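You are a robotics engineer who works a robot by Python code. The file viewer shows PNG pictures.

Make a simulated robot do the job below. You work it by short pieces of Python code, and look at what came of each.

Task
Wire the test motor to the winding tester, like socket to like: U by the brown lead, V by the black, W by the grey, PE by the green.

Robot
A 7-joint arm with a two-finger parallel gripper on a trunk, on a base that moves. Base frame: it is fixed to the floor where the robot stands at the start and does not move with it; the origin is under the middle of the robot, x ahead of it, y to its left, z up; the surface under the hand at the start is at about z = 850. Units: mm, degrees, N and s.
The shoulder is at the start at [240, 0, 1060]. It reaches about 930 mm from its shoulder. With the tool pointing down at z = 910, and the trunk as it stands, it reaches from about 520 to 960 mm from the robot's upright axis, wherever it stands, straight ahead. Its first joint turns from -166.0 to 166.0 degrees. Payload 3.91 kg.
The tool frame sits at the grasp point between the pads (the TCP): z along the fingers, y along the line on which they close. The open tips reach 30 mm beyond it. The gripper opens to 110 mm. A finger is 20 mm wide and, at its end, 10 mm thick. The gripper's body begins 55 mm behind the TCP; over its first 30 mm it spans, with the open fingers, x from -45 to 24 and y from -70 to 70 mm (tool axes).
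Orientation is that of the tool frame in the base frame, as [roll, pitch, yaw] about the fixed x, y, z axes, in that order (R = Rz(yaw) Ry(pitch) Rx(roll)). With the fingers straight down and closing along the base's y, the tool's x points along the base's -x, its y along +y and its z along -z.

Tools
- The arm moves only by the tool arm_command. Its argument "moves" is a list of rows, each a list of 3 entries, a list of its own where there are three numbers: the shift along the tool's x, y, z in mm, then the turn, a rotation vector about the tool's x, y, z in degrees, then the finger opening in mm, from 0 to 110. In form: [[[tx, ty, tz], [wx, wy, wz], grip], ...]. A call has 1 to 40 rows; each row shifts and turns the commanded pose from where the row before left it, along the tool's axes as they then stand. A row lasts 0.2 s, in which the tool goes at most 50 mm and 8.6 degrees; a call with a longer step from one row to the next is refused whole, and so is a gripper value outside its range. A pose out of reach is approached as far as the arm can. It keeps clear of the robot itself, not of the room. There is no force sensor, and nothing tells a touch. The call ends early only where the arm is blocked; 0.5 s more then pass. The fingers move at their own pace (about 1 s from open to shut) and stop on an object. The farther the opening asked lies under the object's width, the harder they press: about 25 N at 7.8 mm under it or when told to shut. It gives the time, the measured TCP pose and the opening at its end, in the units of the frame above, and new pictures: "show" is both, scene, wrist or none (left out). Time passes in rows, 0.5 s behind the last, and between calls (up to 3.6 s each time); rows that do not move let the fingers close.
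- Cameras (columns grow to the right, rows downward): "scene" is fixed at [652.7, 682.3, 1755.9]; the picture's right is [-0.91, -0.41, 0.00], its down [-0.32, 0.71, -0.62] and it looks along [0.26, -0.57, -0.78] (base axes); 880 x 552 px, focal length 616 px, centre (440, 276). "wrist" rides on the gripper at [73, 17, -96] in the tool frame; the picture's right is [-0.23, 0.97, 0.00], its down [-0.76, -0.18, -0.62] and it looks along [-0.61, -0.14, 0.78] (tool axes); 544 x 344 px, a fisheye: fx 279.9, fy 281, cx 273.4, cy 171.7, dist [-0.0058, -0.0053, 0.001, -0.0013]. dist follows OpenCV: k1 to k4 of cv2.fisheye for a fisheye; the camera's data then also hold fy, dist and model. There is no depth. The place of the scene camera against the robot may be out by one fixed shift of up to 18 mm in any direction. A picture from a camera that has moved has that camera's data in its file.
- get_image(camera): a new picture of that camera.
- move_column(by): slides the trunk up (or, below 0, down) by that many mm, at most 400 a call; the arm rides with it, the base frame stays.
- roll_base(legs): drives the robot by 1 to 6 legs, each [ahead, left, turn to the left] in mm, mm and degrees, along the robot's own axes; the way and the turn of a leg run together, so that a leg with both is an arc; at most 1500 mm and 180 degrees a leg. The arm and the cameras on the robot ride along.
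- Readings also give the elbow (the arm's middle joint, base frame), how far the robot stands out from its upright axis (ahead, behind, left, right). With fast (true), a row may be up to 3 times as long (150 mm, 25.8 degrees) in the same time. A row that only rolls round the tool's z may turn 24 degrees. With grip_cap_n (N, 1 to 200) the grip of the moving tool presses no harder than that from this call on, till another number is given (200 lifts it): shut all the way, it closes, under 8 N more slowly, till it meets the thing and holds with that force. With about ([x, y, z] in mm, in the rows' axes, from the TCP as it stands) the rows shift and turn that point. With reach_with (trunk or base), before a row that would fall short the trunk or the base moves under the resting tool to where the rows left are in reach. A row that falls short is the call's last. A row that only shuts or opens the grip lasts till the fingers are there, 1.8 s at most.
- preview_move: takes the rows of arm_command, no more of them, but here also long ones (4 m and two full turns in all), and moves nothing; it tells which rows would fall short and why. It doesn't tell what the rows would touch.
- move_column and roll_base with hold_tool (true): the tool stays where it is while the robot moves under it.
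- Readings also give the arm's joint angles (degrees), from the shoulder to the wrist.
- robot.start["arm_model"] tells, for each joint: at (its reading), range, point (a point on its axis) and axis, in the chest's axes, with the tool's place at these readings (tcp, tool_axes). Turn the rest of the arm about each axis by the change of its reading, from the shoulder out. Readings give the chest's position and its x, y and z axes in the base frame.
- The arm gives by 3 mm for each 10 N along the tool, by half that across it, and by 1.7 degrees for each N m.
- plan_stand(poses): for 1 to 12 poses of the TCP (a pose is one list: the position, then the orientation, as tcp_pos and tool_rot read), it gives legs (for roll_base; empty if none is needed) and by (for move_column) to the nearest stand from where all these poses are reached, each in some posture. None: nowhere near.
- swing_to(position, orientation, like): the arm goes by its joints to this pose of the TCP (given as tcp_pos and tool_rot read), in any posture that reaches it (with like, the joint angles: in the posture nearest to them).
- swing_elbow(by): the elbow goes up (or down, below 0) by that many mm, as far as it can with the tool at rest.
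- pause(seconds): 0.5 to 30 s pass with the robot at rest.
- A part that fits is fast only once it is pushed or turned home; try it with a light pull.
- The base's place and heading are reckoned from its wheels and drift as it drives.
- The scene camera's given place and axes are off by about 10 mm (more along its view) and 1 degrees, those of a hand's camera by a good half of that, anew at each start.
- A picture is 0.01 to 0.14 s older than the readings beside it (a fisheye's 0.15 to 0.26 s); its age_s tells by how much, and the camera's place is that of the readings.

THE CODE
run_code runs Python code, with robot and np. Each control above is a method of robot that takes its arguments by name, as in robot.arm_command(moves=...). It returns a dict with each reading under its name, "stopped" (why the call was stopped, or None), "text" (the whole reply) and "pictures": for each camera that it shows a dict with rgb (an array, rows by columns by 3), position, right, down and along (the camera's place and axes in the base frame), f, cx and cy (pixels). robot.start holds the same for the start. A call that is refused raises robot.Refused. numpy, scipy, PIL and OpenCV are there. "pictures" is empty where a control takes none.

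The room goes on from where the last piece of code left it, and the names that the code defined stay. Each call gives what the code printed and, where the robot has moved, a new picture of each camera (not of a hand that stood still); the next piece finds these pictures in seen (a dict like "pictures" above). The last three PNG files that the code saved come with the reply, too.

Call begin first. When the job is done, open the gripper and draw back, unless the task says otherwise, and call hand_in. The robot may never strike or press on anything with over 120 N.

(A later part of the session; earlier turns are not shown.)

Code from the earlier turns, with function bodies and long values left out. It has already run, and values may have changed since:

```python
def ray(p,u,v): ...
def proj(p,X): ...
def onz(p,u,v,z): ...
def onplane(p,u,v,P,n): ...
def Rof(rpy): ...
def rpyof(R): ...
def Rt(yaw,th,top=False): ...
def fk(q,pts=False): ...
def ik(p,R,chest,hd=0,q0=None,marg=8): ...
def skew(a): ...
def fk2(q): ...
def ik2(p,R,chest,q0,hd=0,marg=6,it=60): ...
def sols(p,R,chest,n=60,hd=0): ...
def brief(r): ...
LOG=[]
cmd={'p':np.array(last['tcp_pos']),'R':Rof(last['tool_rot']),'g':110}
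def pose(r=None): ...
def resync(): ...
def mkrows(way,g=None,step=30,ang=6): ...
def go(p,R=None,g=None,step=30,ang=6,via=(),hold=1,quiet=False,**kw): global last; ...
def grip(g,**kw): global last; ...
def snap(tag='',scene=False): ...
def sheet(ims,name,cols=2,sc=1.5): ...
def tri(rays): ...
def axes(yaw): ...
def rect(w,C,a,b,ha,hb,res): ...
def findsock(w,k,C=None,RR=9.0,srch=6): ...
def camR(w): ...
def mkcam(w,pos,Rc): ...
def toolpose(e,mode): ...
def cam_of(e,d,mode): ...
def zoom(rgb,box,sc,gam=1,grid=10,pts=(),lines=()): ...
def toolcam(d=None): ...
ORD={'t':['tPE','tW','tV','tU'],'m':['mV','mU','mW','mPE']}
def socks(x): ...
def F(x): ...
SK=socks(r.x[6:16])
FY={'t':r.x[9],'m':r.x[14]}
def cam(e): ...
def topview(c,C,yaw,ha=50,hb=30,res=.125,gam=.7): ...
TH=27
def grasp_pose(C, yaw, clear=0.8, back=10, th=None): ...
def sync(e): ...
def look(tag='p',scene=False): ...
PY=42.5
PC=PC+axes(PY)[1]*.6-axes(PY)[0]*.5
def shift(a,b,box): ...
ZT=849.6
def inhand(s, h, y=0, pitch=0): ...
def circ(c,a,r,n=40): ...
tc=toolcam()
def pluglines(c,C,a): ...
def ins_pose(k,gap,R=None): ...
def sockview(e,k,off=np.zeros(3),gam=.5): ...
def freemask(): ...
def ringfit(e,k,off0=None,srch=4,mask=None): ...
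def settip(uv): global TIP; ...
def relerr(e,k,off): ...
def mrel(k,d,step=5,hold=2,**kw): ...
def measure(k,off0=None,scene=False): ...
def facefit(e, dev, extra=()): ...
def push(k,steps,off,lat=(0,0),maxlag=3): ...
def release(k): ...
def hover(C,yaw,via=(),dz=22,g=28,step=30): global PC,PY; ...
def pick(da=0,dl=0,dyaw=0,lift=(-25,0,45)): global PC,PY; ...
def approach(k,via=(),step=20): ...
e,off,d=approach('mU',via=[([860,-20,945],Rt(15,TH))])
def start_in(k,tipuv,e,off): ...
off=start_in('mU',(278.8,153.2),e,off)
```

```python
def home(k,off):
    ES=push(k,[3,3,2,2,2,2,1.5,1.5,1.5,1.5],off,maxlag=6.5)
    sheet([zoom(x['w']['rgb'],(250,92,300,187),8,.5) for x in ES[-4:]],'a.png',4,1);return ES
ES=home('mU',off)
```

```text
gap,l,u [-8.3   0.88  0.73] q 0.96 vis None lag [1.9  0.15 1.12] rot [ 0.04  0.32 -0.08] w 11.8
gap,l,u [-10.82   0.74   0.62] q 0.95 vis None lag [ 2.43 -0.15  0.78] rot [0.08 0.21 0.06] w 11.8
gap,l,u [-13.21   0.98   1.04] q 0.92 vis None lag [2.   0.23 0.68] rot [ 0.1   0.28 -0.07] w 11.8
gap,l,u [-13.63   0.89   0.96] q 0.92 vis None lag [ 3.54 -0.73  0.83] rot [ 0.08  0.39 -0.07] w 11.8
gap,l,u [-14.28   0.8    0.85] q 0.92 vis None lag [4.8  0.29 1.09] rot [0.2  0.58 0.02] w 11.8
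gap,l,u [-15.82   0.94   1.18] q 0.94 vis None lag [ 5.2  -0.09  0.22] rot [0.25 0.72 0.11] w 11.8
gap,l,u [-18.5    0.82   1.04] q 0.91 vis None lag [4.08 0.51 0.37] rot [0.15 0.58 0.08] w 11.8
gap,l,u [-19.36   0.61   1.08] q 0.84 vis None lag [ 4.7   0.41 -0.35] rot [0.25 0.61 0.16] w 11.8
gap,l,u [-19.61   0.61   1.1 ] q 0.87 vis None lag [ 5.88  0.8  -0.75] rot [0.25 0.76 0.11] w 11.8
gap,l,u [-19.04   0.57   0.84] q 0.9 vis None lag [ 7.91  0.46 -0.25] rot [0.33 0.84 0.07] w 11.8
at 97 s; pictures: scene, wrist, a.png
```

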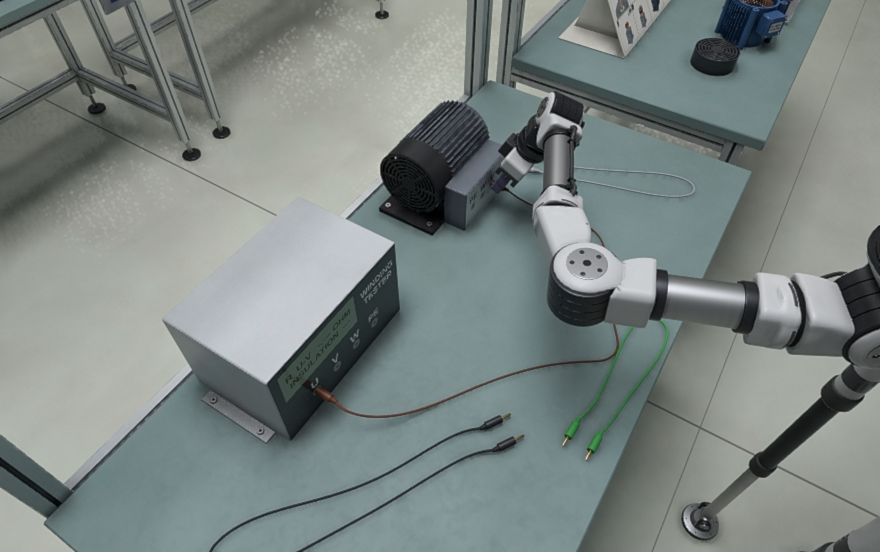

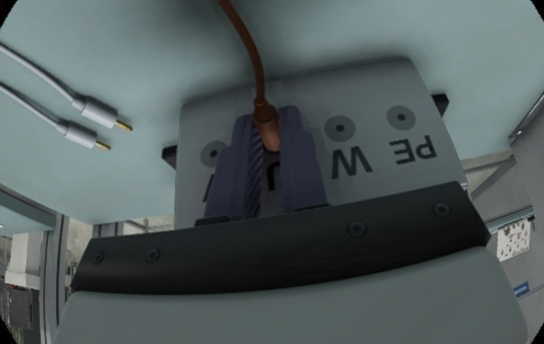

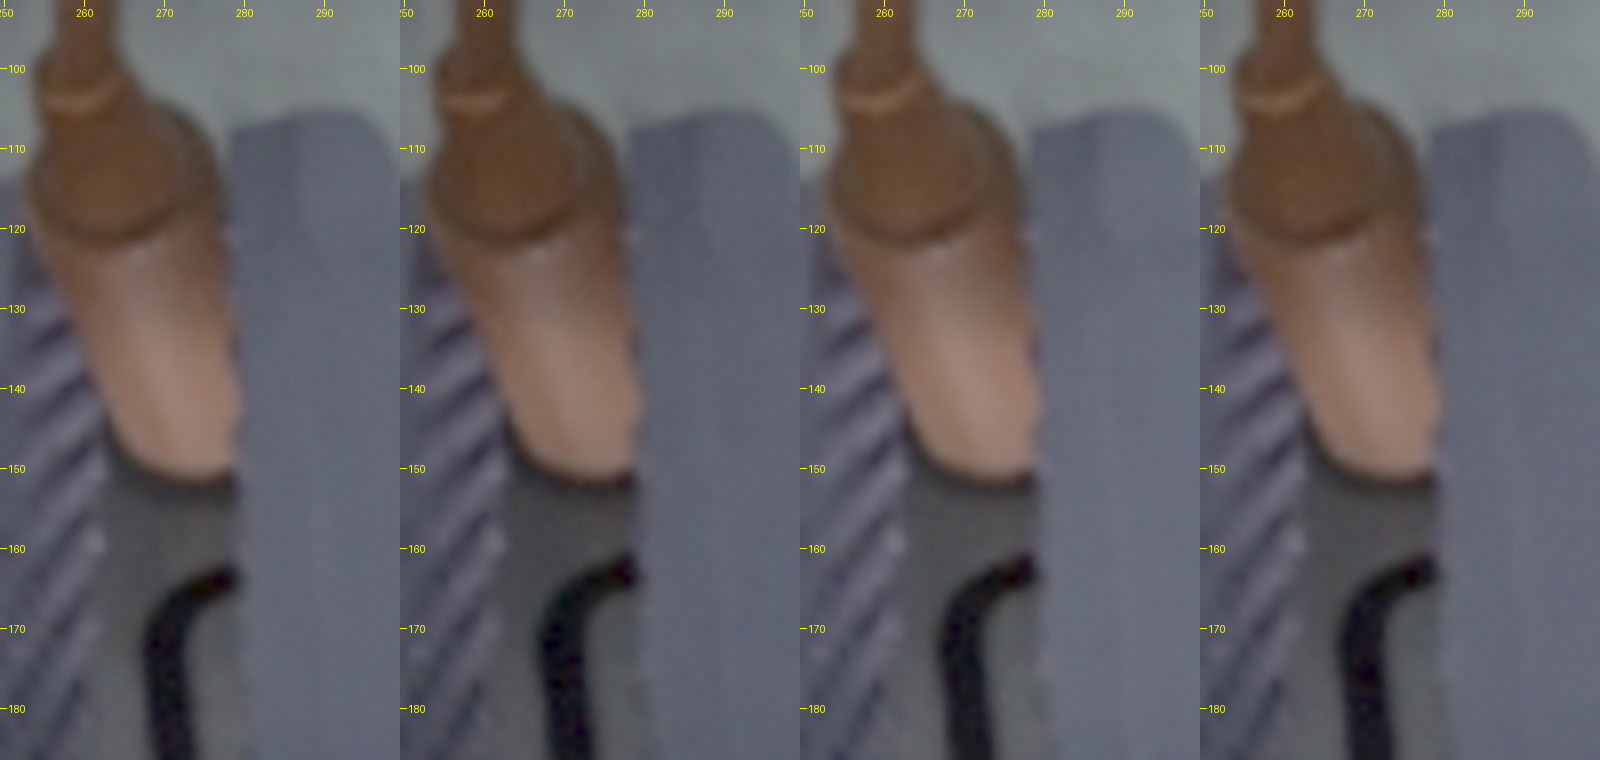

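```python
def finish(k,off):
    f,l,z=axes(FY[k[0]]);lag=(cmd['p']-toolpose(LOG[-1],'avg')[0])@f
    push(k,[-lag-1.5,6,-3.8],off,maxlag=9)
    release(k);e=look(k[0],True)
    sheet([zoom(e['w']['rgb'],(200,50,360,150),8,.6)],'a.png',1,1)
finish('mU',off)
for k in ORD['m']: SK[k]=SK[k]+axes(FY['m'])[0]*2.3+[0,0,-1.1]
```

```text
gap,l,u [-19.8    1.12   1.17] q 0.91 vis None lag [-1.76 -0.58  1.02] rot [-0.15 -0.24 -0.08] w 11.8
gap,l,u [-19.96   0.95   1.41] q 0.91 vis None lag [ 3.82 -0.    0.81] rot [ 0.05  0.34 -0.07] w 11.8
gap,l,u [-19.61   1.24   1.26] q 0.91 vis None lag [ 0.55 -0.71  1.23] rot [-0.01 -0.06  0.03] w 11.8
grip 25.7 None
at [ 875.5 -206.2  984. ] err [-2.65 -0.35 -0.46] rot [ 0.02 -0.09  0.04] w 25.7 q [-22  92  84 102 -68 -86 -72] elz 1135.0
at 104 s; pictures: scene, wrist, a.png
```

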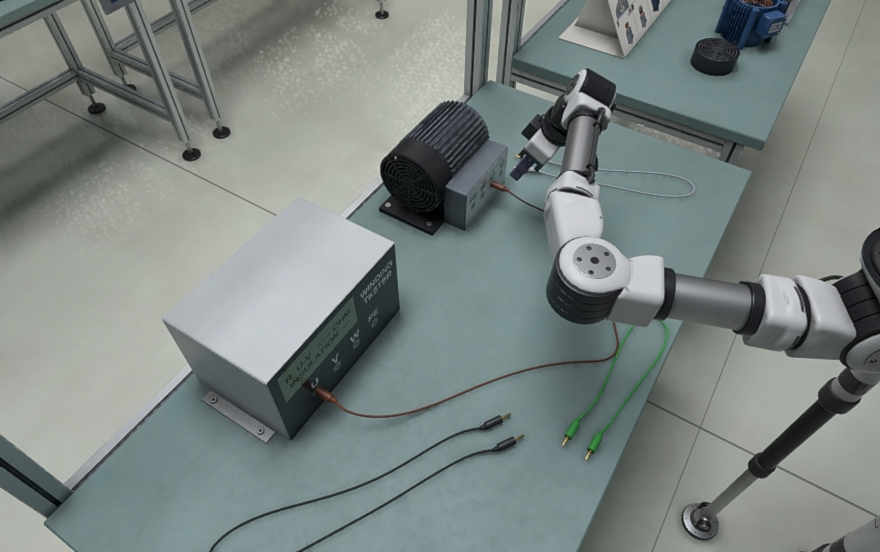

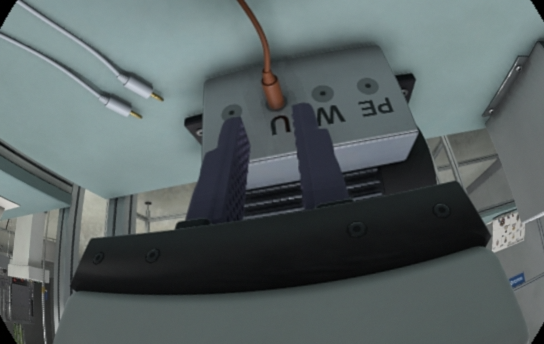

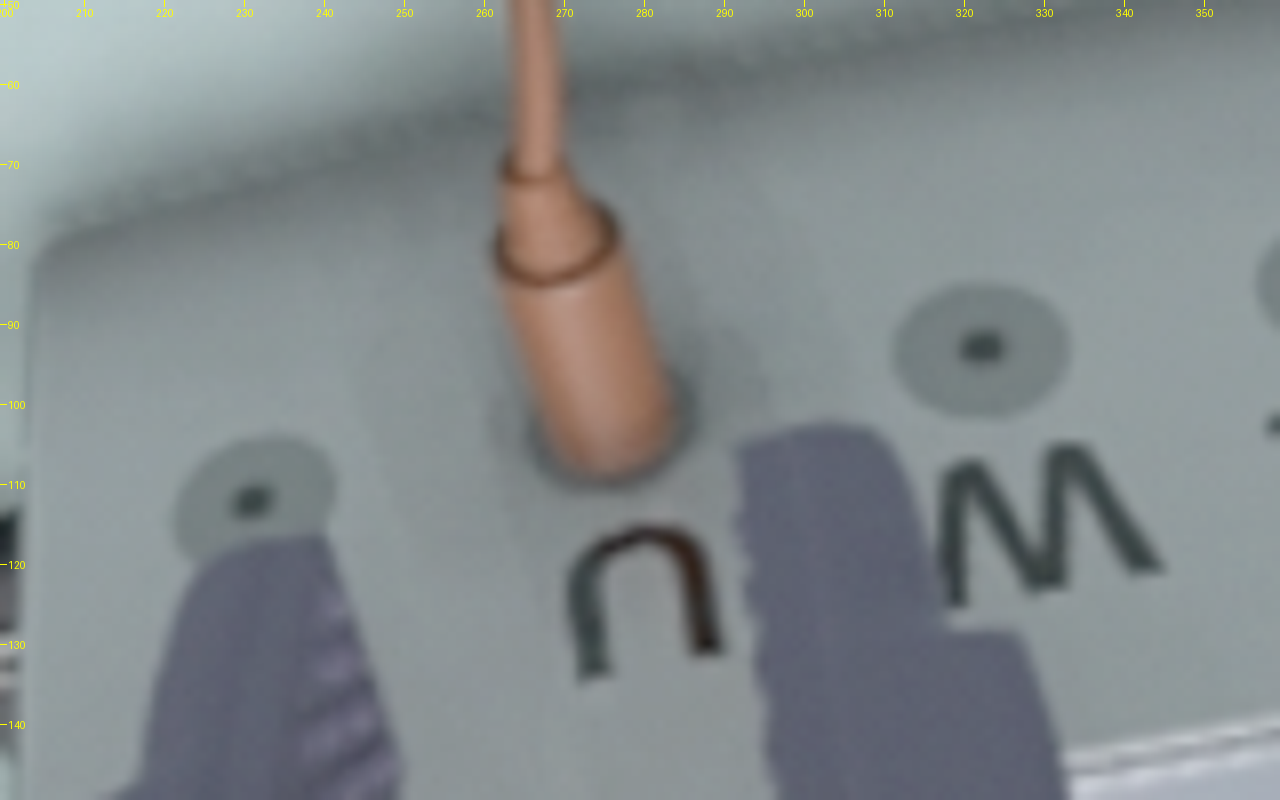

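```python
f,l,z=axes(17)
e=hover(np.array([931.7,-326,0])-f*28.5,17)
```

```text
at [ 889.9 -339.4  903.8] err [-0.09 -0.65  1.02] rot [ 0.05  0.43 -0.21] w 27.8 q [  6  85  90  72 -58 -91 -95] elz 1099.7
at 106 s; pictures: scene, wrist, a.png
```

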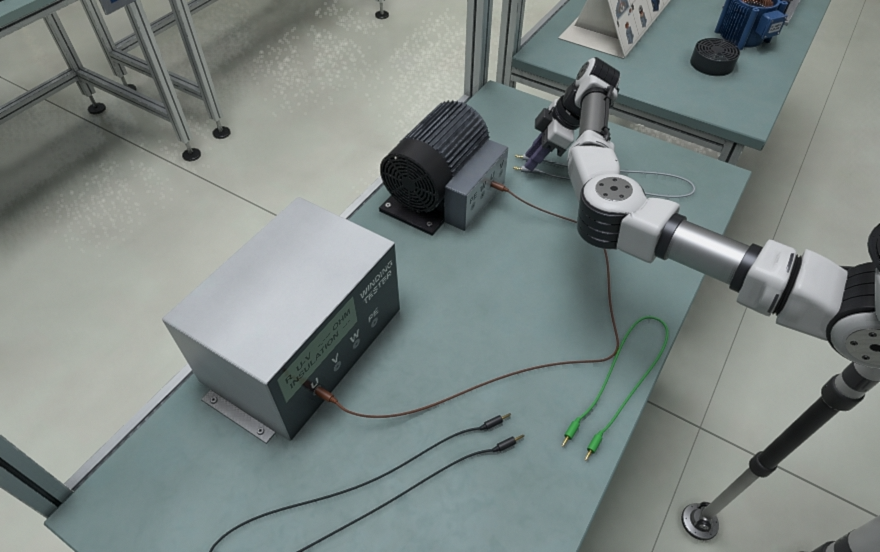

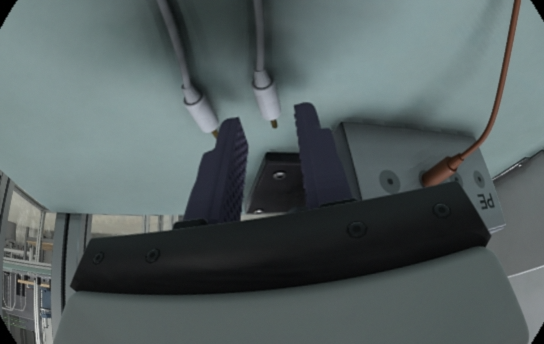

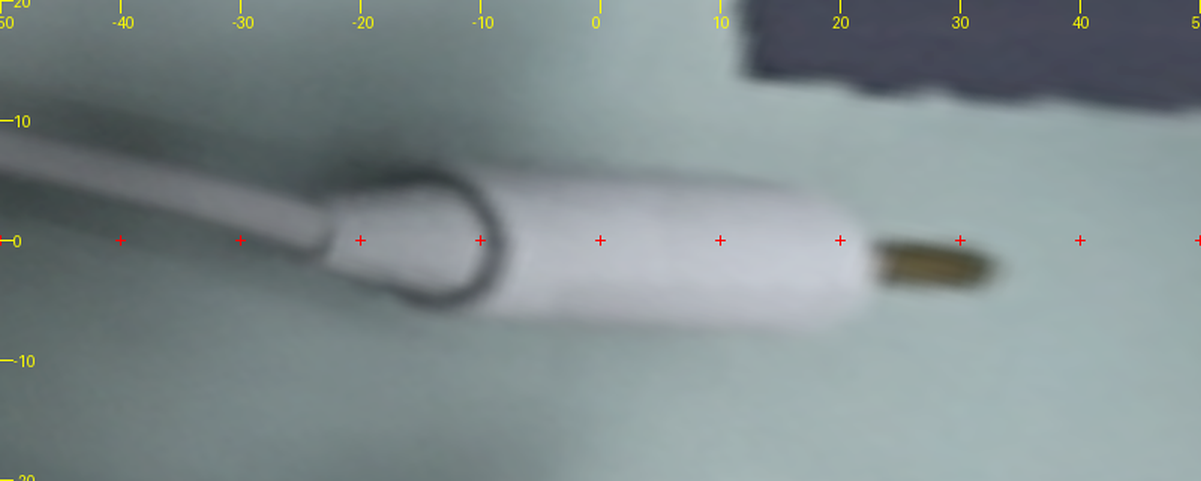

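```python
pick(3.0,-.7,-2.7,lift=(-30,0,60))
```

```text
at [ 892.4 -336.5  881.6] err [-0.48  1.36  0.72] rot [ 0.1  -0.39 -0.2 ] w 27.8 q [  5  83  91  73 -56 -88 -93] elz 1086.7
tip height 0.693671467621698
grip 11.9 None
at [ 862.4 -345.4  952.6] err [ 0.17 -0.93 -0.88] rot [ 0.04 -0.   -0.07] w 11.9 q [  5  87  86  79 -59 -97 -95] elz 1112.9
at 112 s; pictures: scene, wrist, a.png
```

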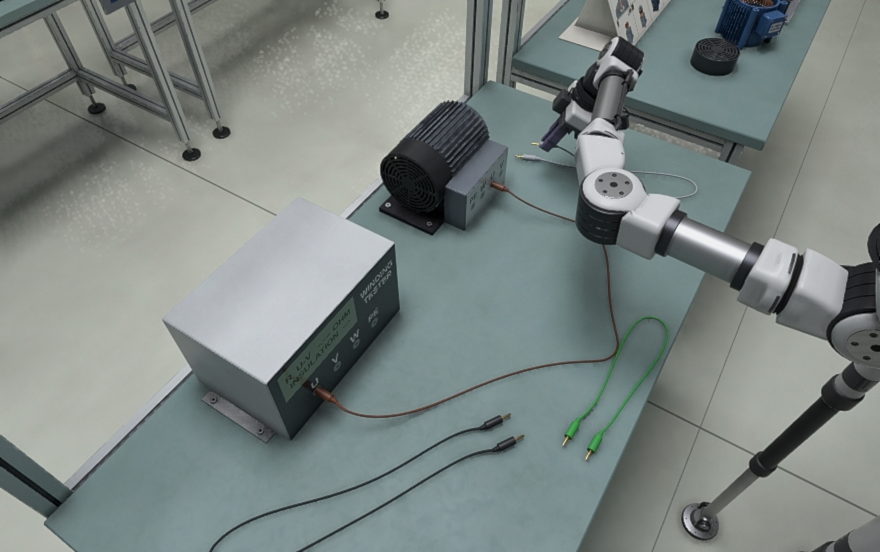

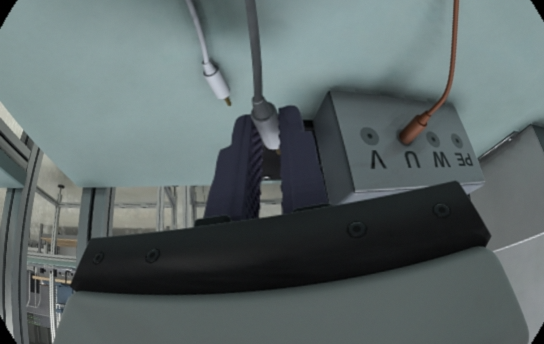

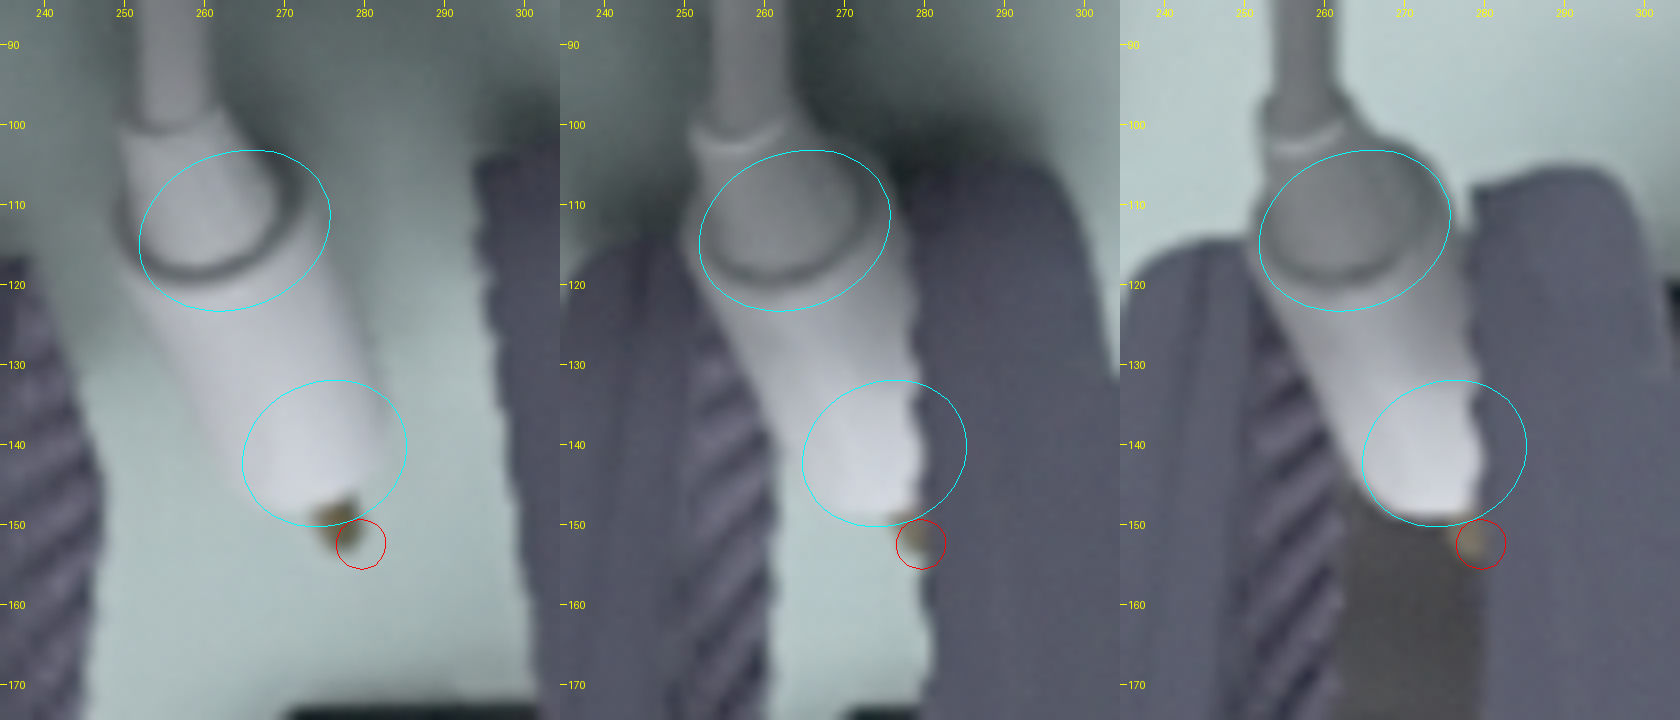

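```python
HC,HA=inhand(9.2,5.2,0,.5);settip((278.9,151.3))
e,off,d=approach('mW',via=[([840,-300,1000],Rt(8,TH)),([850,-160,1000],Rt(-8,TH))])
```

```text
tip shift [ 0.08 -0.23  0.19]
at [ 896.3 -166.3  924.4] err [ 0.28  0.69 -1.28] rot [0.01 0.1  0.03] w 11.9 q [-27  81  86 102 -58 -85 -66] elz 1075.3
off [ 0.17  1.25 -0.38] q 0.89 -> gap,left,up [ 9.73 -3.7   0.7 ] {'mV': [0.1, 0.5, -0.3]}
at 116 s; pictures: scene, wrist, a.png
```

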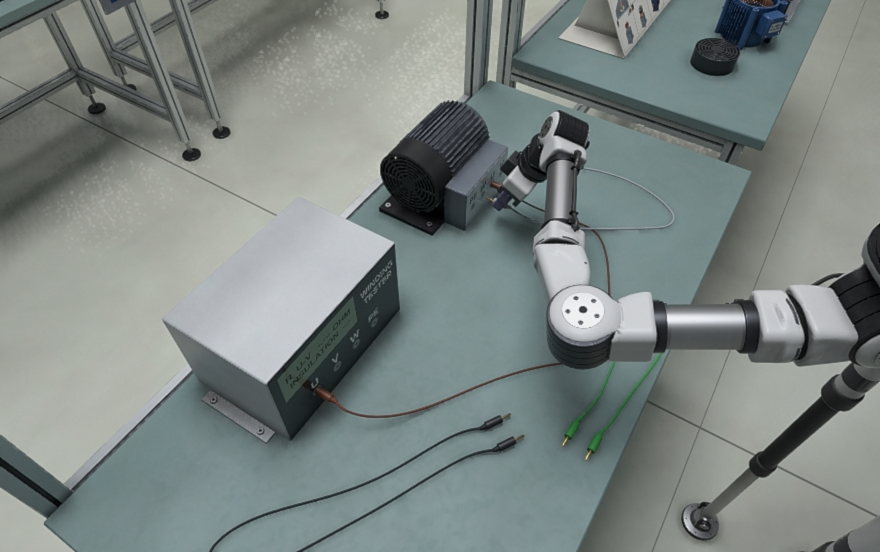

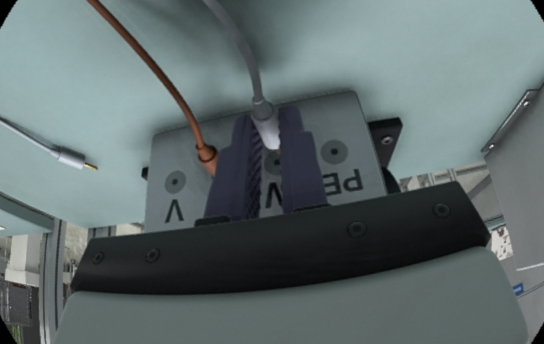

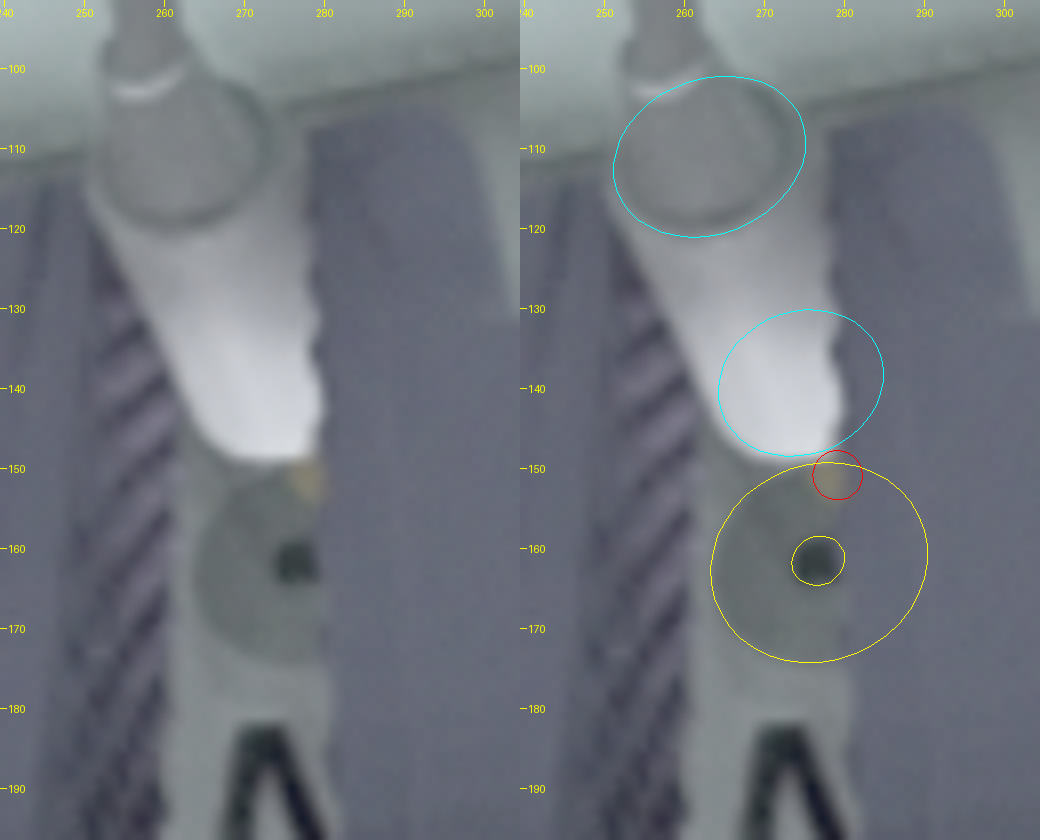

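```python
off=start_in('mW',(278.7,151.4),e,off)
```

```text
tip shift [ 0.08 -0.36  0.23]
off [-0.04 -0.28 -1.97] q 0.86 -> gap,left,up [ 4.61 -0.62 -0.55] {'mV': [-0.1, -0.4, -1.2], 'mPE': [0.0, 0.1, -1.2]}
off [-0.09 -0.62 -2.1 ] q 0.78 -> gap,left,up [ 3.44  0.67 -1.7 ] {'mV': [-0.1, -0.8, -0.6], 'mPE': [0.1, 0.6, -0.6]}
gap,l,u [0.2  0.65 1.14] q 0.79 vis None lag [-0.75 -0.27  1.18] rot [0.05 0.03 0.03] w 11.6
gap,l,u [-1.4   0.53  0.68] q 0.79 vis None lag [-0.37 -0.22  0.67] rot [0.07 0.04 0.03] w 11.6
gap,l,u [-2.33  0.37  0.4 ] q 0.79 vis None lag [ 0.63 -1.   -0.39] rot [0.13 0.21 0.02] w 11.6
gap,l,u [-5.19  0.38  0.11] q 0.91 vis None lag [-0.15 -1.08 -0.05] rot [0.16 0.02 0.23] w 11.6
at 122 s; pictures: scene, wrist, a.png
```

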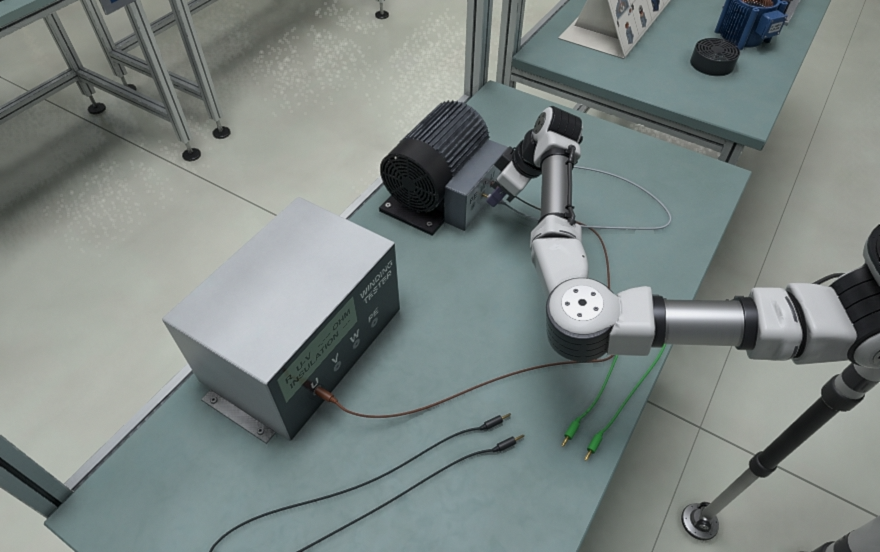

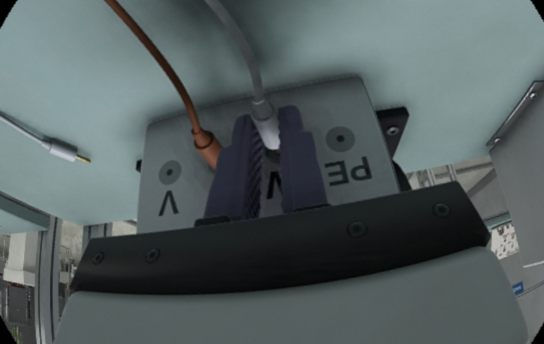

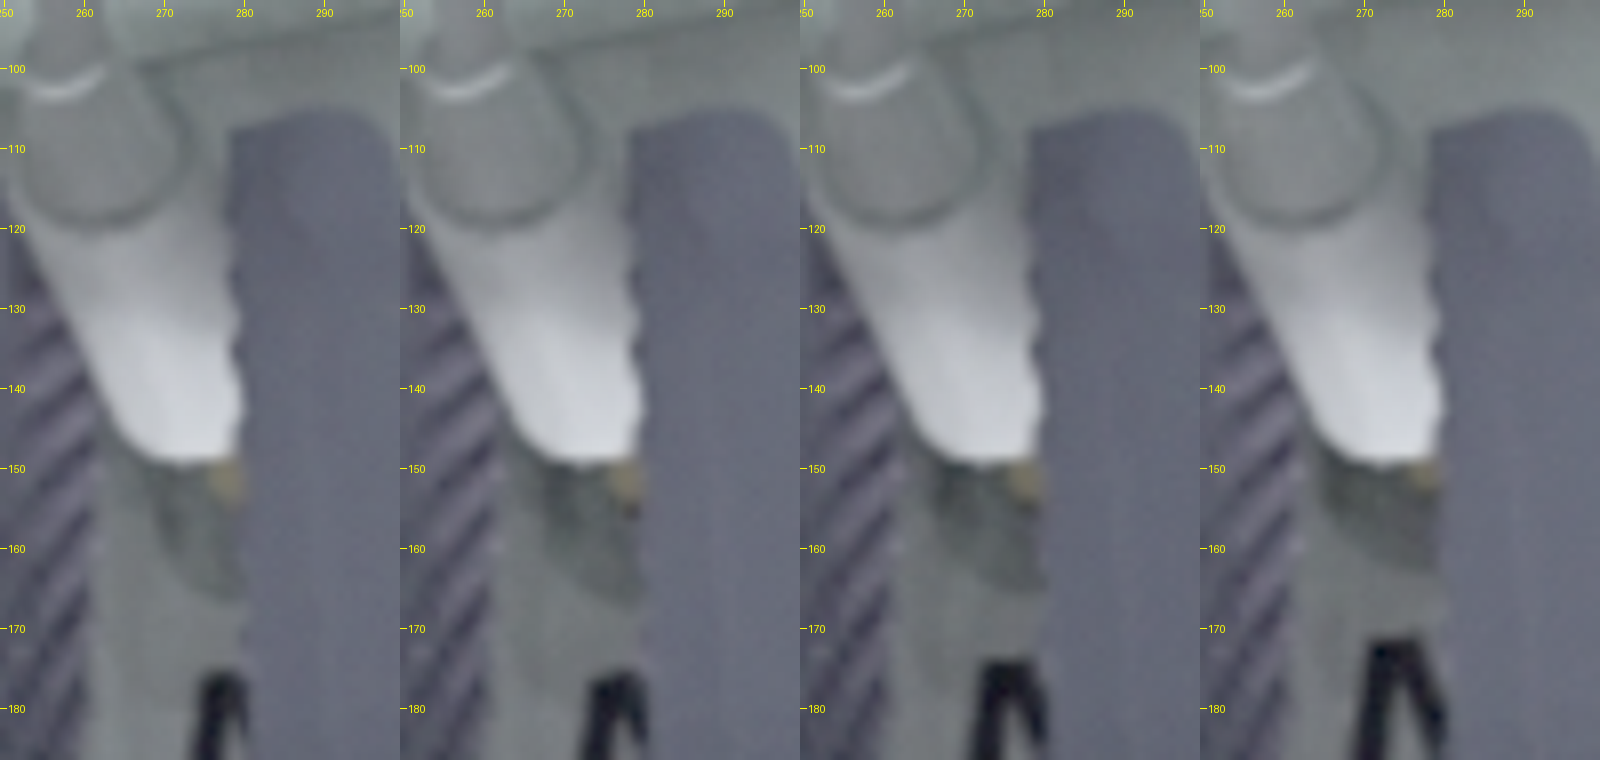

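```python
ES=home('mW',np.array([0,0,-1.]))
```

```text
gap,l,u [-7.55 -0.03 -0.55] q 0.94 vis None lag [ 0.59 -0.74 -1.18] rot [ 0.01 -0.18  0.15] w 11.6
gap,l,u [-10.33   0.01  -0.06] q 0.82 vis None lag [ 0.8  -0.31 -0.95] rot [ 0.   -0.14  0.07] w 11.6
gap,l,u [-11.51  -0.04  -0.13] q 0.79 vis None lag [ 1.5  -1.23 -1.16] rot [0.16 0.08 0.15] w 11.6
gap,l,u [-13.37  -0.55   0.06] q 0.76 vis None lag [ 1.59 -0.66 -0.84] rot [0.11 0.21 0.04] w 11.6
gap,l,u [-14.34  -0.47  -0.22] q 0.7 vis None lag [ 2.6  -0.52 -1.67] rot [0.17 0.24 0.15] w 11.6
gap,l,u [-14.23  -0.96  -0.52] q 0.73 vis None lag [ 4.58 -0.53 -1.63] rot [0.23 0.53 0.09] w 11.6
gap,l,u [-17.6   -3.63   0.51] q 0.56 vis None lag [ 2.83 -1.27 -0.5 ] rot [0.15 0.28 0.03] w 11.6
gap,l,u [-19.19  -7.43   1.13] q 0.57 vis None lag [ 2.74 -0.88 -0.87] rot [0.25 0.24 0.13] w 11.6
gap,l,u [-18.58  -7.23   0.95] q 0.82 vis None lag [ 4.75 -0.65 -1.45] rot [0.31 0.48 0.08] w 11.6
gap,l,u [-18.58  -2.51   0.4 ] q 0.63 vis None lag [ 6.21 -1.11 -1.04] rot [0.38 0.55 0.11] w 11.6
at 130 s; pictures: scene, wrist, a.png
```

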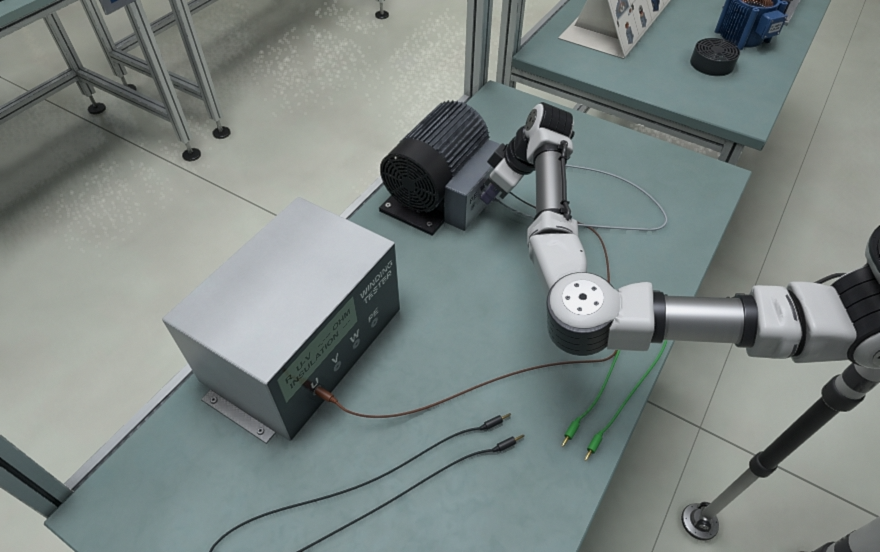

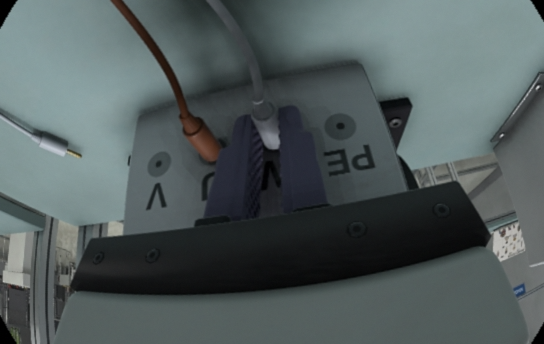

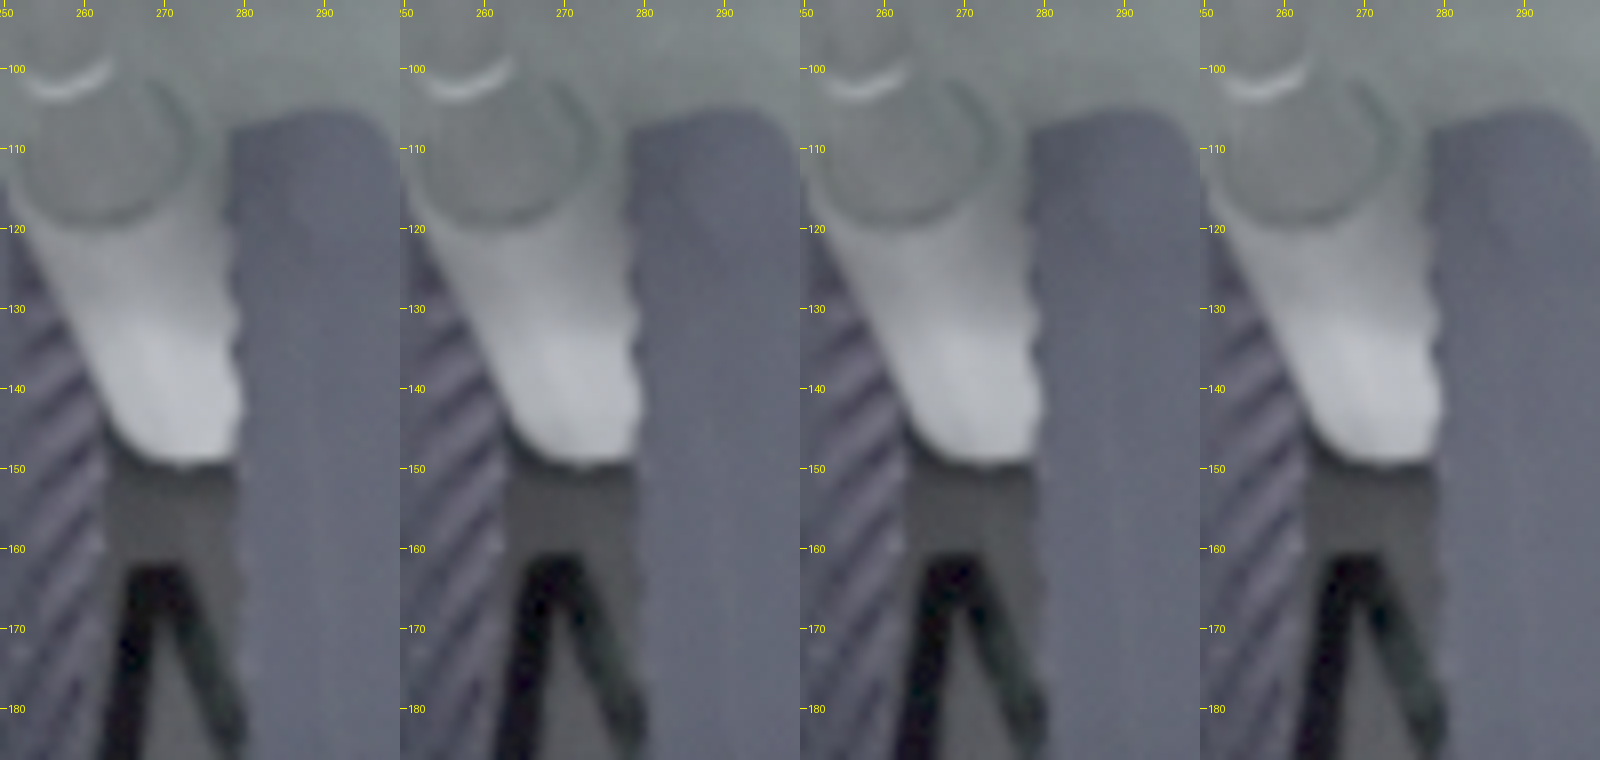

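```python
def release(k):
    grip(22);mrel(k,[-4,0,16],step=7,hold=0,quiet=True);mrel(k,[-35,0,43],step=20,hold=2)
finish('mW',np.array([0,0,-1.]))
S1=seen['scene'] if 'seen' in globals() else None
```

```text
gap,l,u [-18.53  -2.97   0.34] q 0.74 vis None lag [-1.07 -1.14 -0.44] rot [-0.02 -0.26  0.07] w 11.6
gap,l,u [-19.13  -4.01   0.93] q 0.72 vis None lag [ 4.05 -0.89 -0.77] rot [0.39 0.31 0.12] w 11.6
gap,l,u [-18.86  -3.87   0.38] q 0.75 vis None lag [ 0.66 -0.61 -1.23] rot [0.27 0.03 0.26] w 11.6
grip 21.8 None
at [ 885.6 -169.5  982.7] err [-0.38  0.91 -0.24] rot [ 0.33 -0.06  0.27] w 21.8 q [-26  84  80 103 -62 -91 -66] elz 1102.3
at 137 s; pictures: scene, wrist, a.png
```

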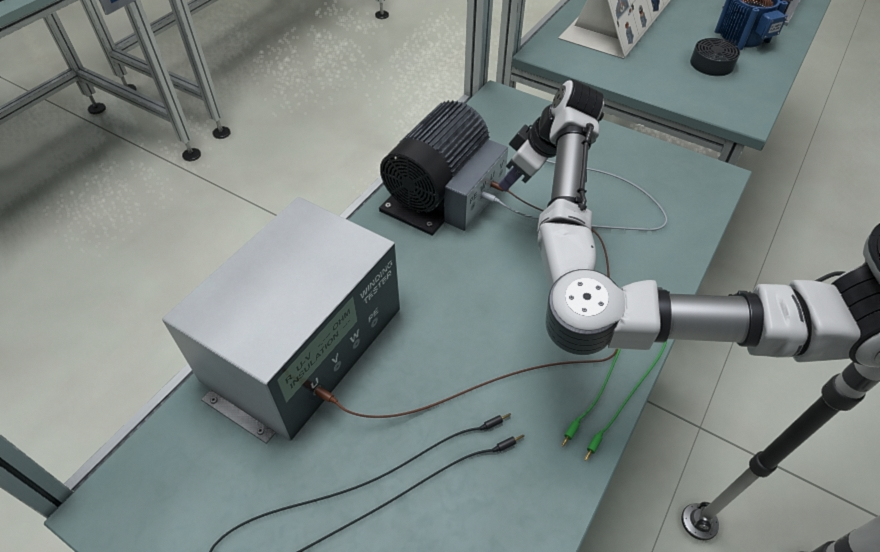

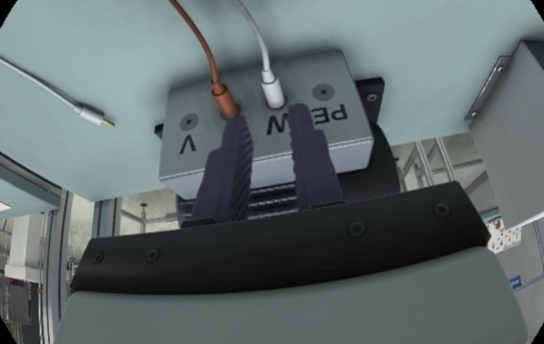

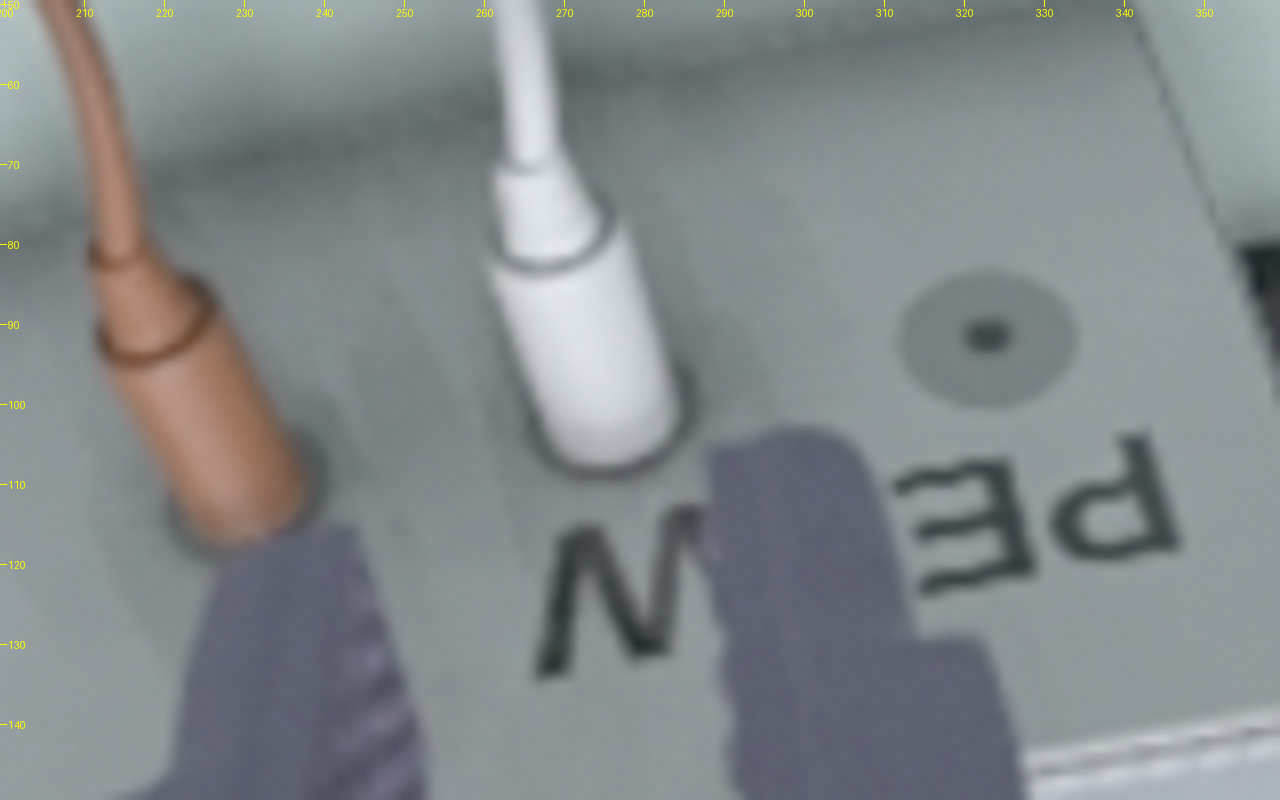

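```python
def plug_from(c,tipuv,rearuv):
    T=onz(c,*tipuv,ZT+6);B=onz(c,*rearuv,ZT+6);y=np.degrees(np.arctan2(*(T-B)[[1,0]]));print(T,B,np.linalg.norm(T-B),y)
    return T-axes(y)[0]*29,y
C,y=plug_from(cam(LOG[-1]),(114,125),(74,107))
e=hover(C,y,via=[([860,-280,1000],Rt(5,TH))])
```

```text
[ 943.56 -365.59  855.6 ] [ 892.18 -380.12  855.6 ] 53.401582040968655 15.793073056321573
at [ 899.9 -377.8  903.8] err [-1.21 -0.21  1.02] rot [-0.14  0.17 -0.44] w 27.7 q [ 13  82  84  62 -54 -91 -89] elz 1080.1
at 139 s; pictures: scene, wrist, a.png
```

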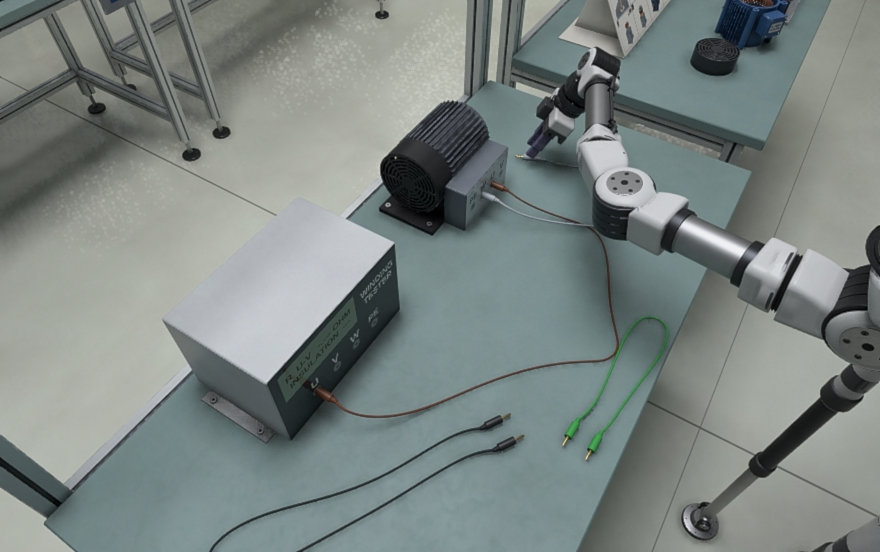

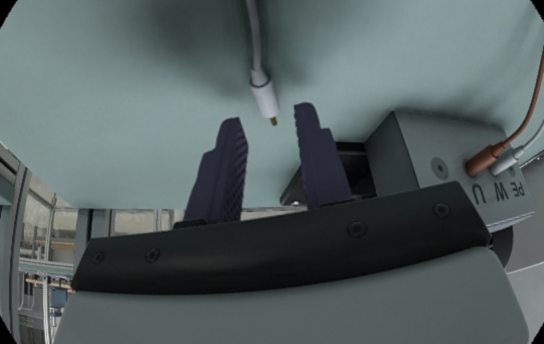

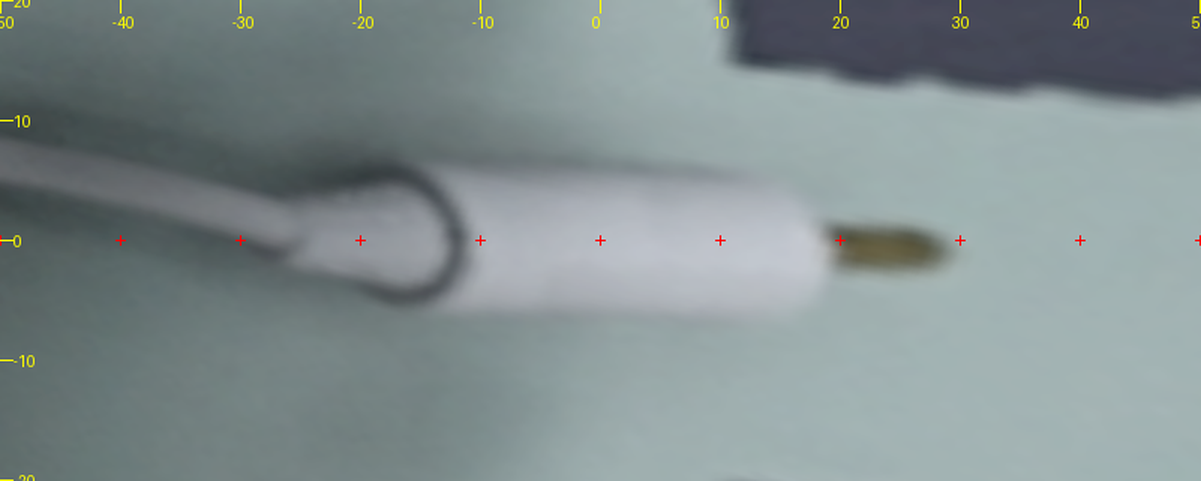

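```python
pick(-0.8,-.1,-1.4,lift=(-40,0,70))
```

```text
at [ 900.2 -378.7  881.4] err [-0.08 -1.15  0.52] rot [-0.14  0.17  0.16] w 27.7 q [ 13  80  84  61 -52 -90 -88] elz 1069.2
tip height 0.12654802688575728
grip 11.8 None
at [ 860.5 -387.8  963.4] err [-1.47  0.71  0.5 ] rot [0.04 0.01 0.01] w 11.6 q [ 13  86  82  69 -57 -98 -92] elz 1110.7
at 145 s; pictures: scene, wrist, a.png
```

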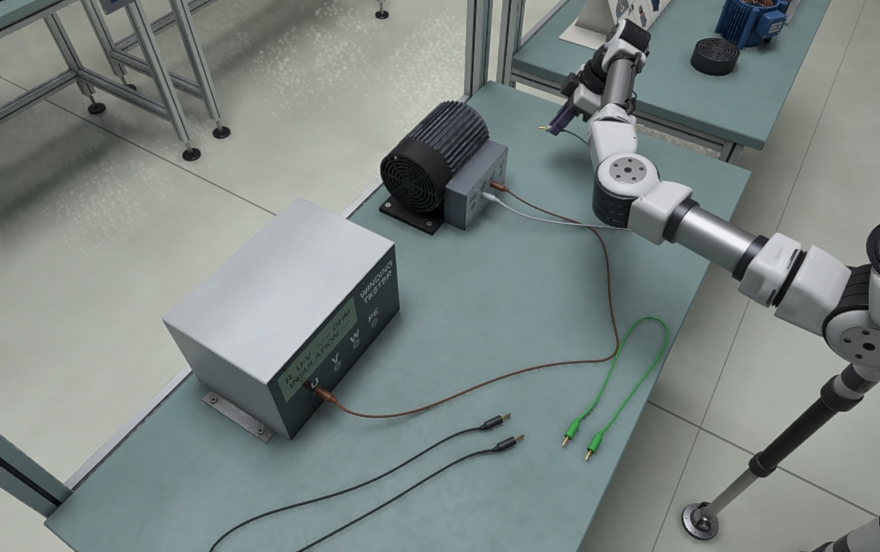

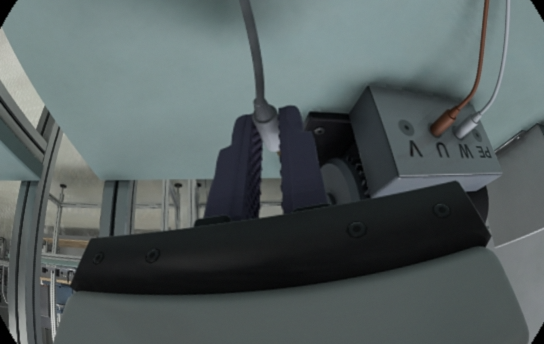

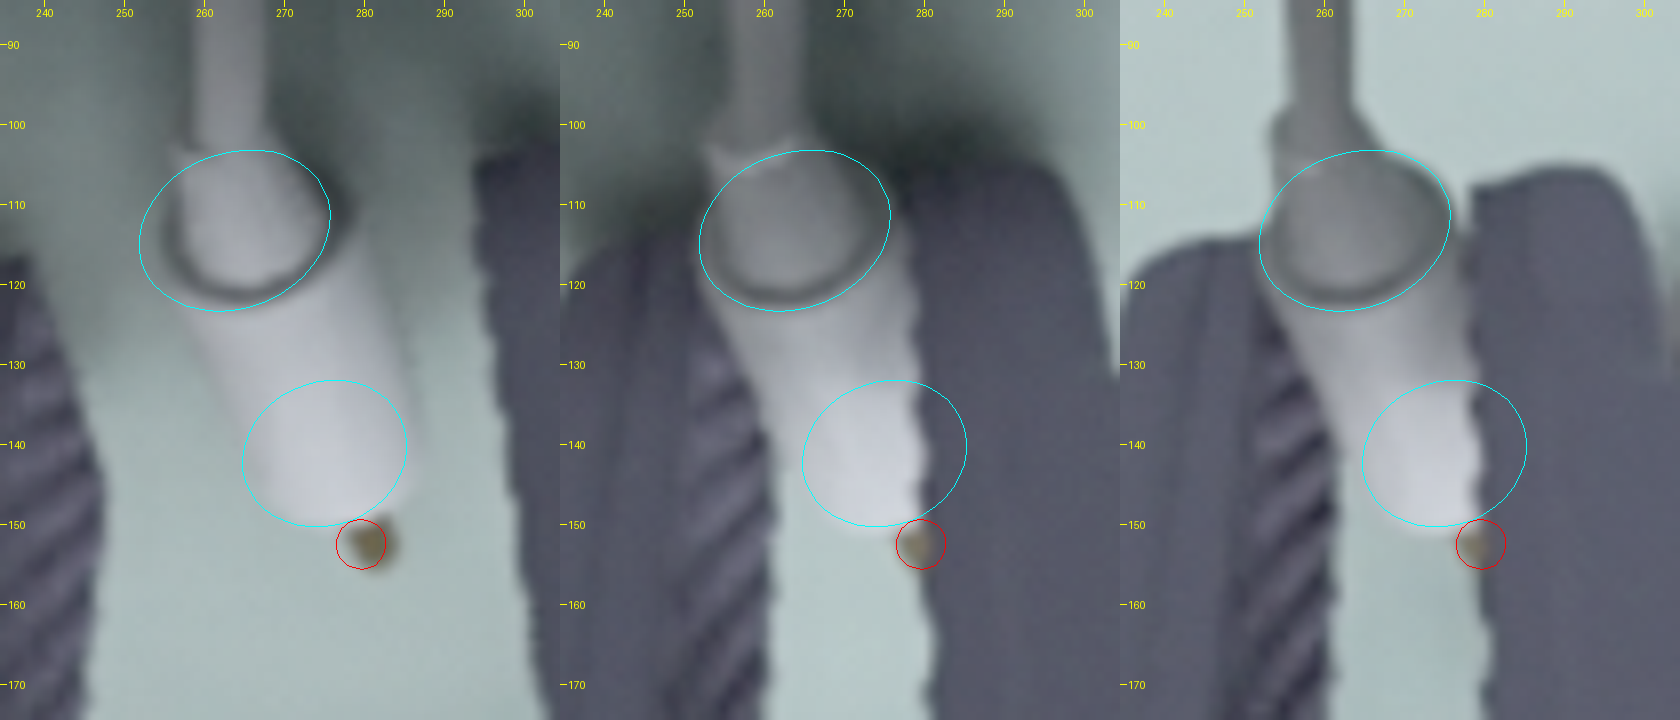

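```python
HC,HA=inhand(10.3,5.8,0,.5);settip((279.0,152.8))
go([790,-60,1100],Rt(0,TH),via=[([780,-330,1100],Rt(8,TH))],step=22)
go([870,170,1000],Rt(-8,TH),step=22)
```

```text
tip shift [-0.   -0.41  0.09]
at [ 795.   -61.2 1100. ] err [ 5.  -1.2  0. ] rot [ 0.36 -0.1  -0.22] w 11.6 q [-45  99  68 122 -83 -98 -76] elz 1187.6
at [874.1 169.1 999.7] err [ 4.1 -0.9 -0.3] rot [0.1  0.09 0.05] w 11.6 q [-71  83  76 111 -75 -82 -31] elz 1088.8
at 153 s; pictures: scene, wrist
```

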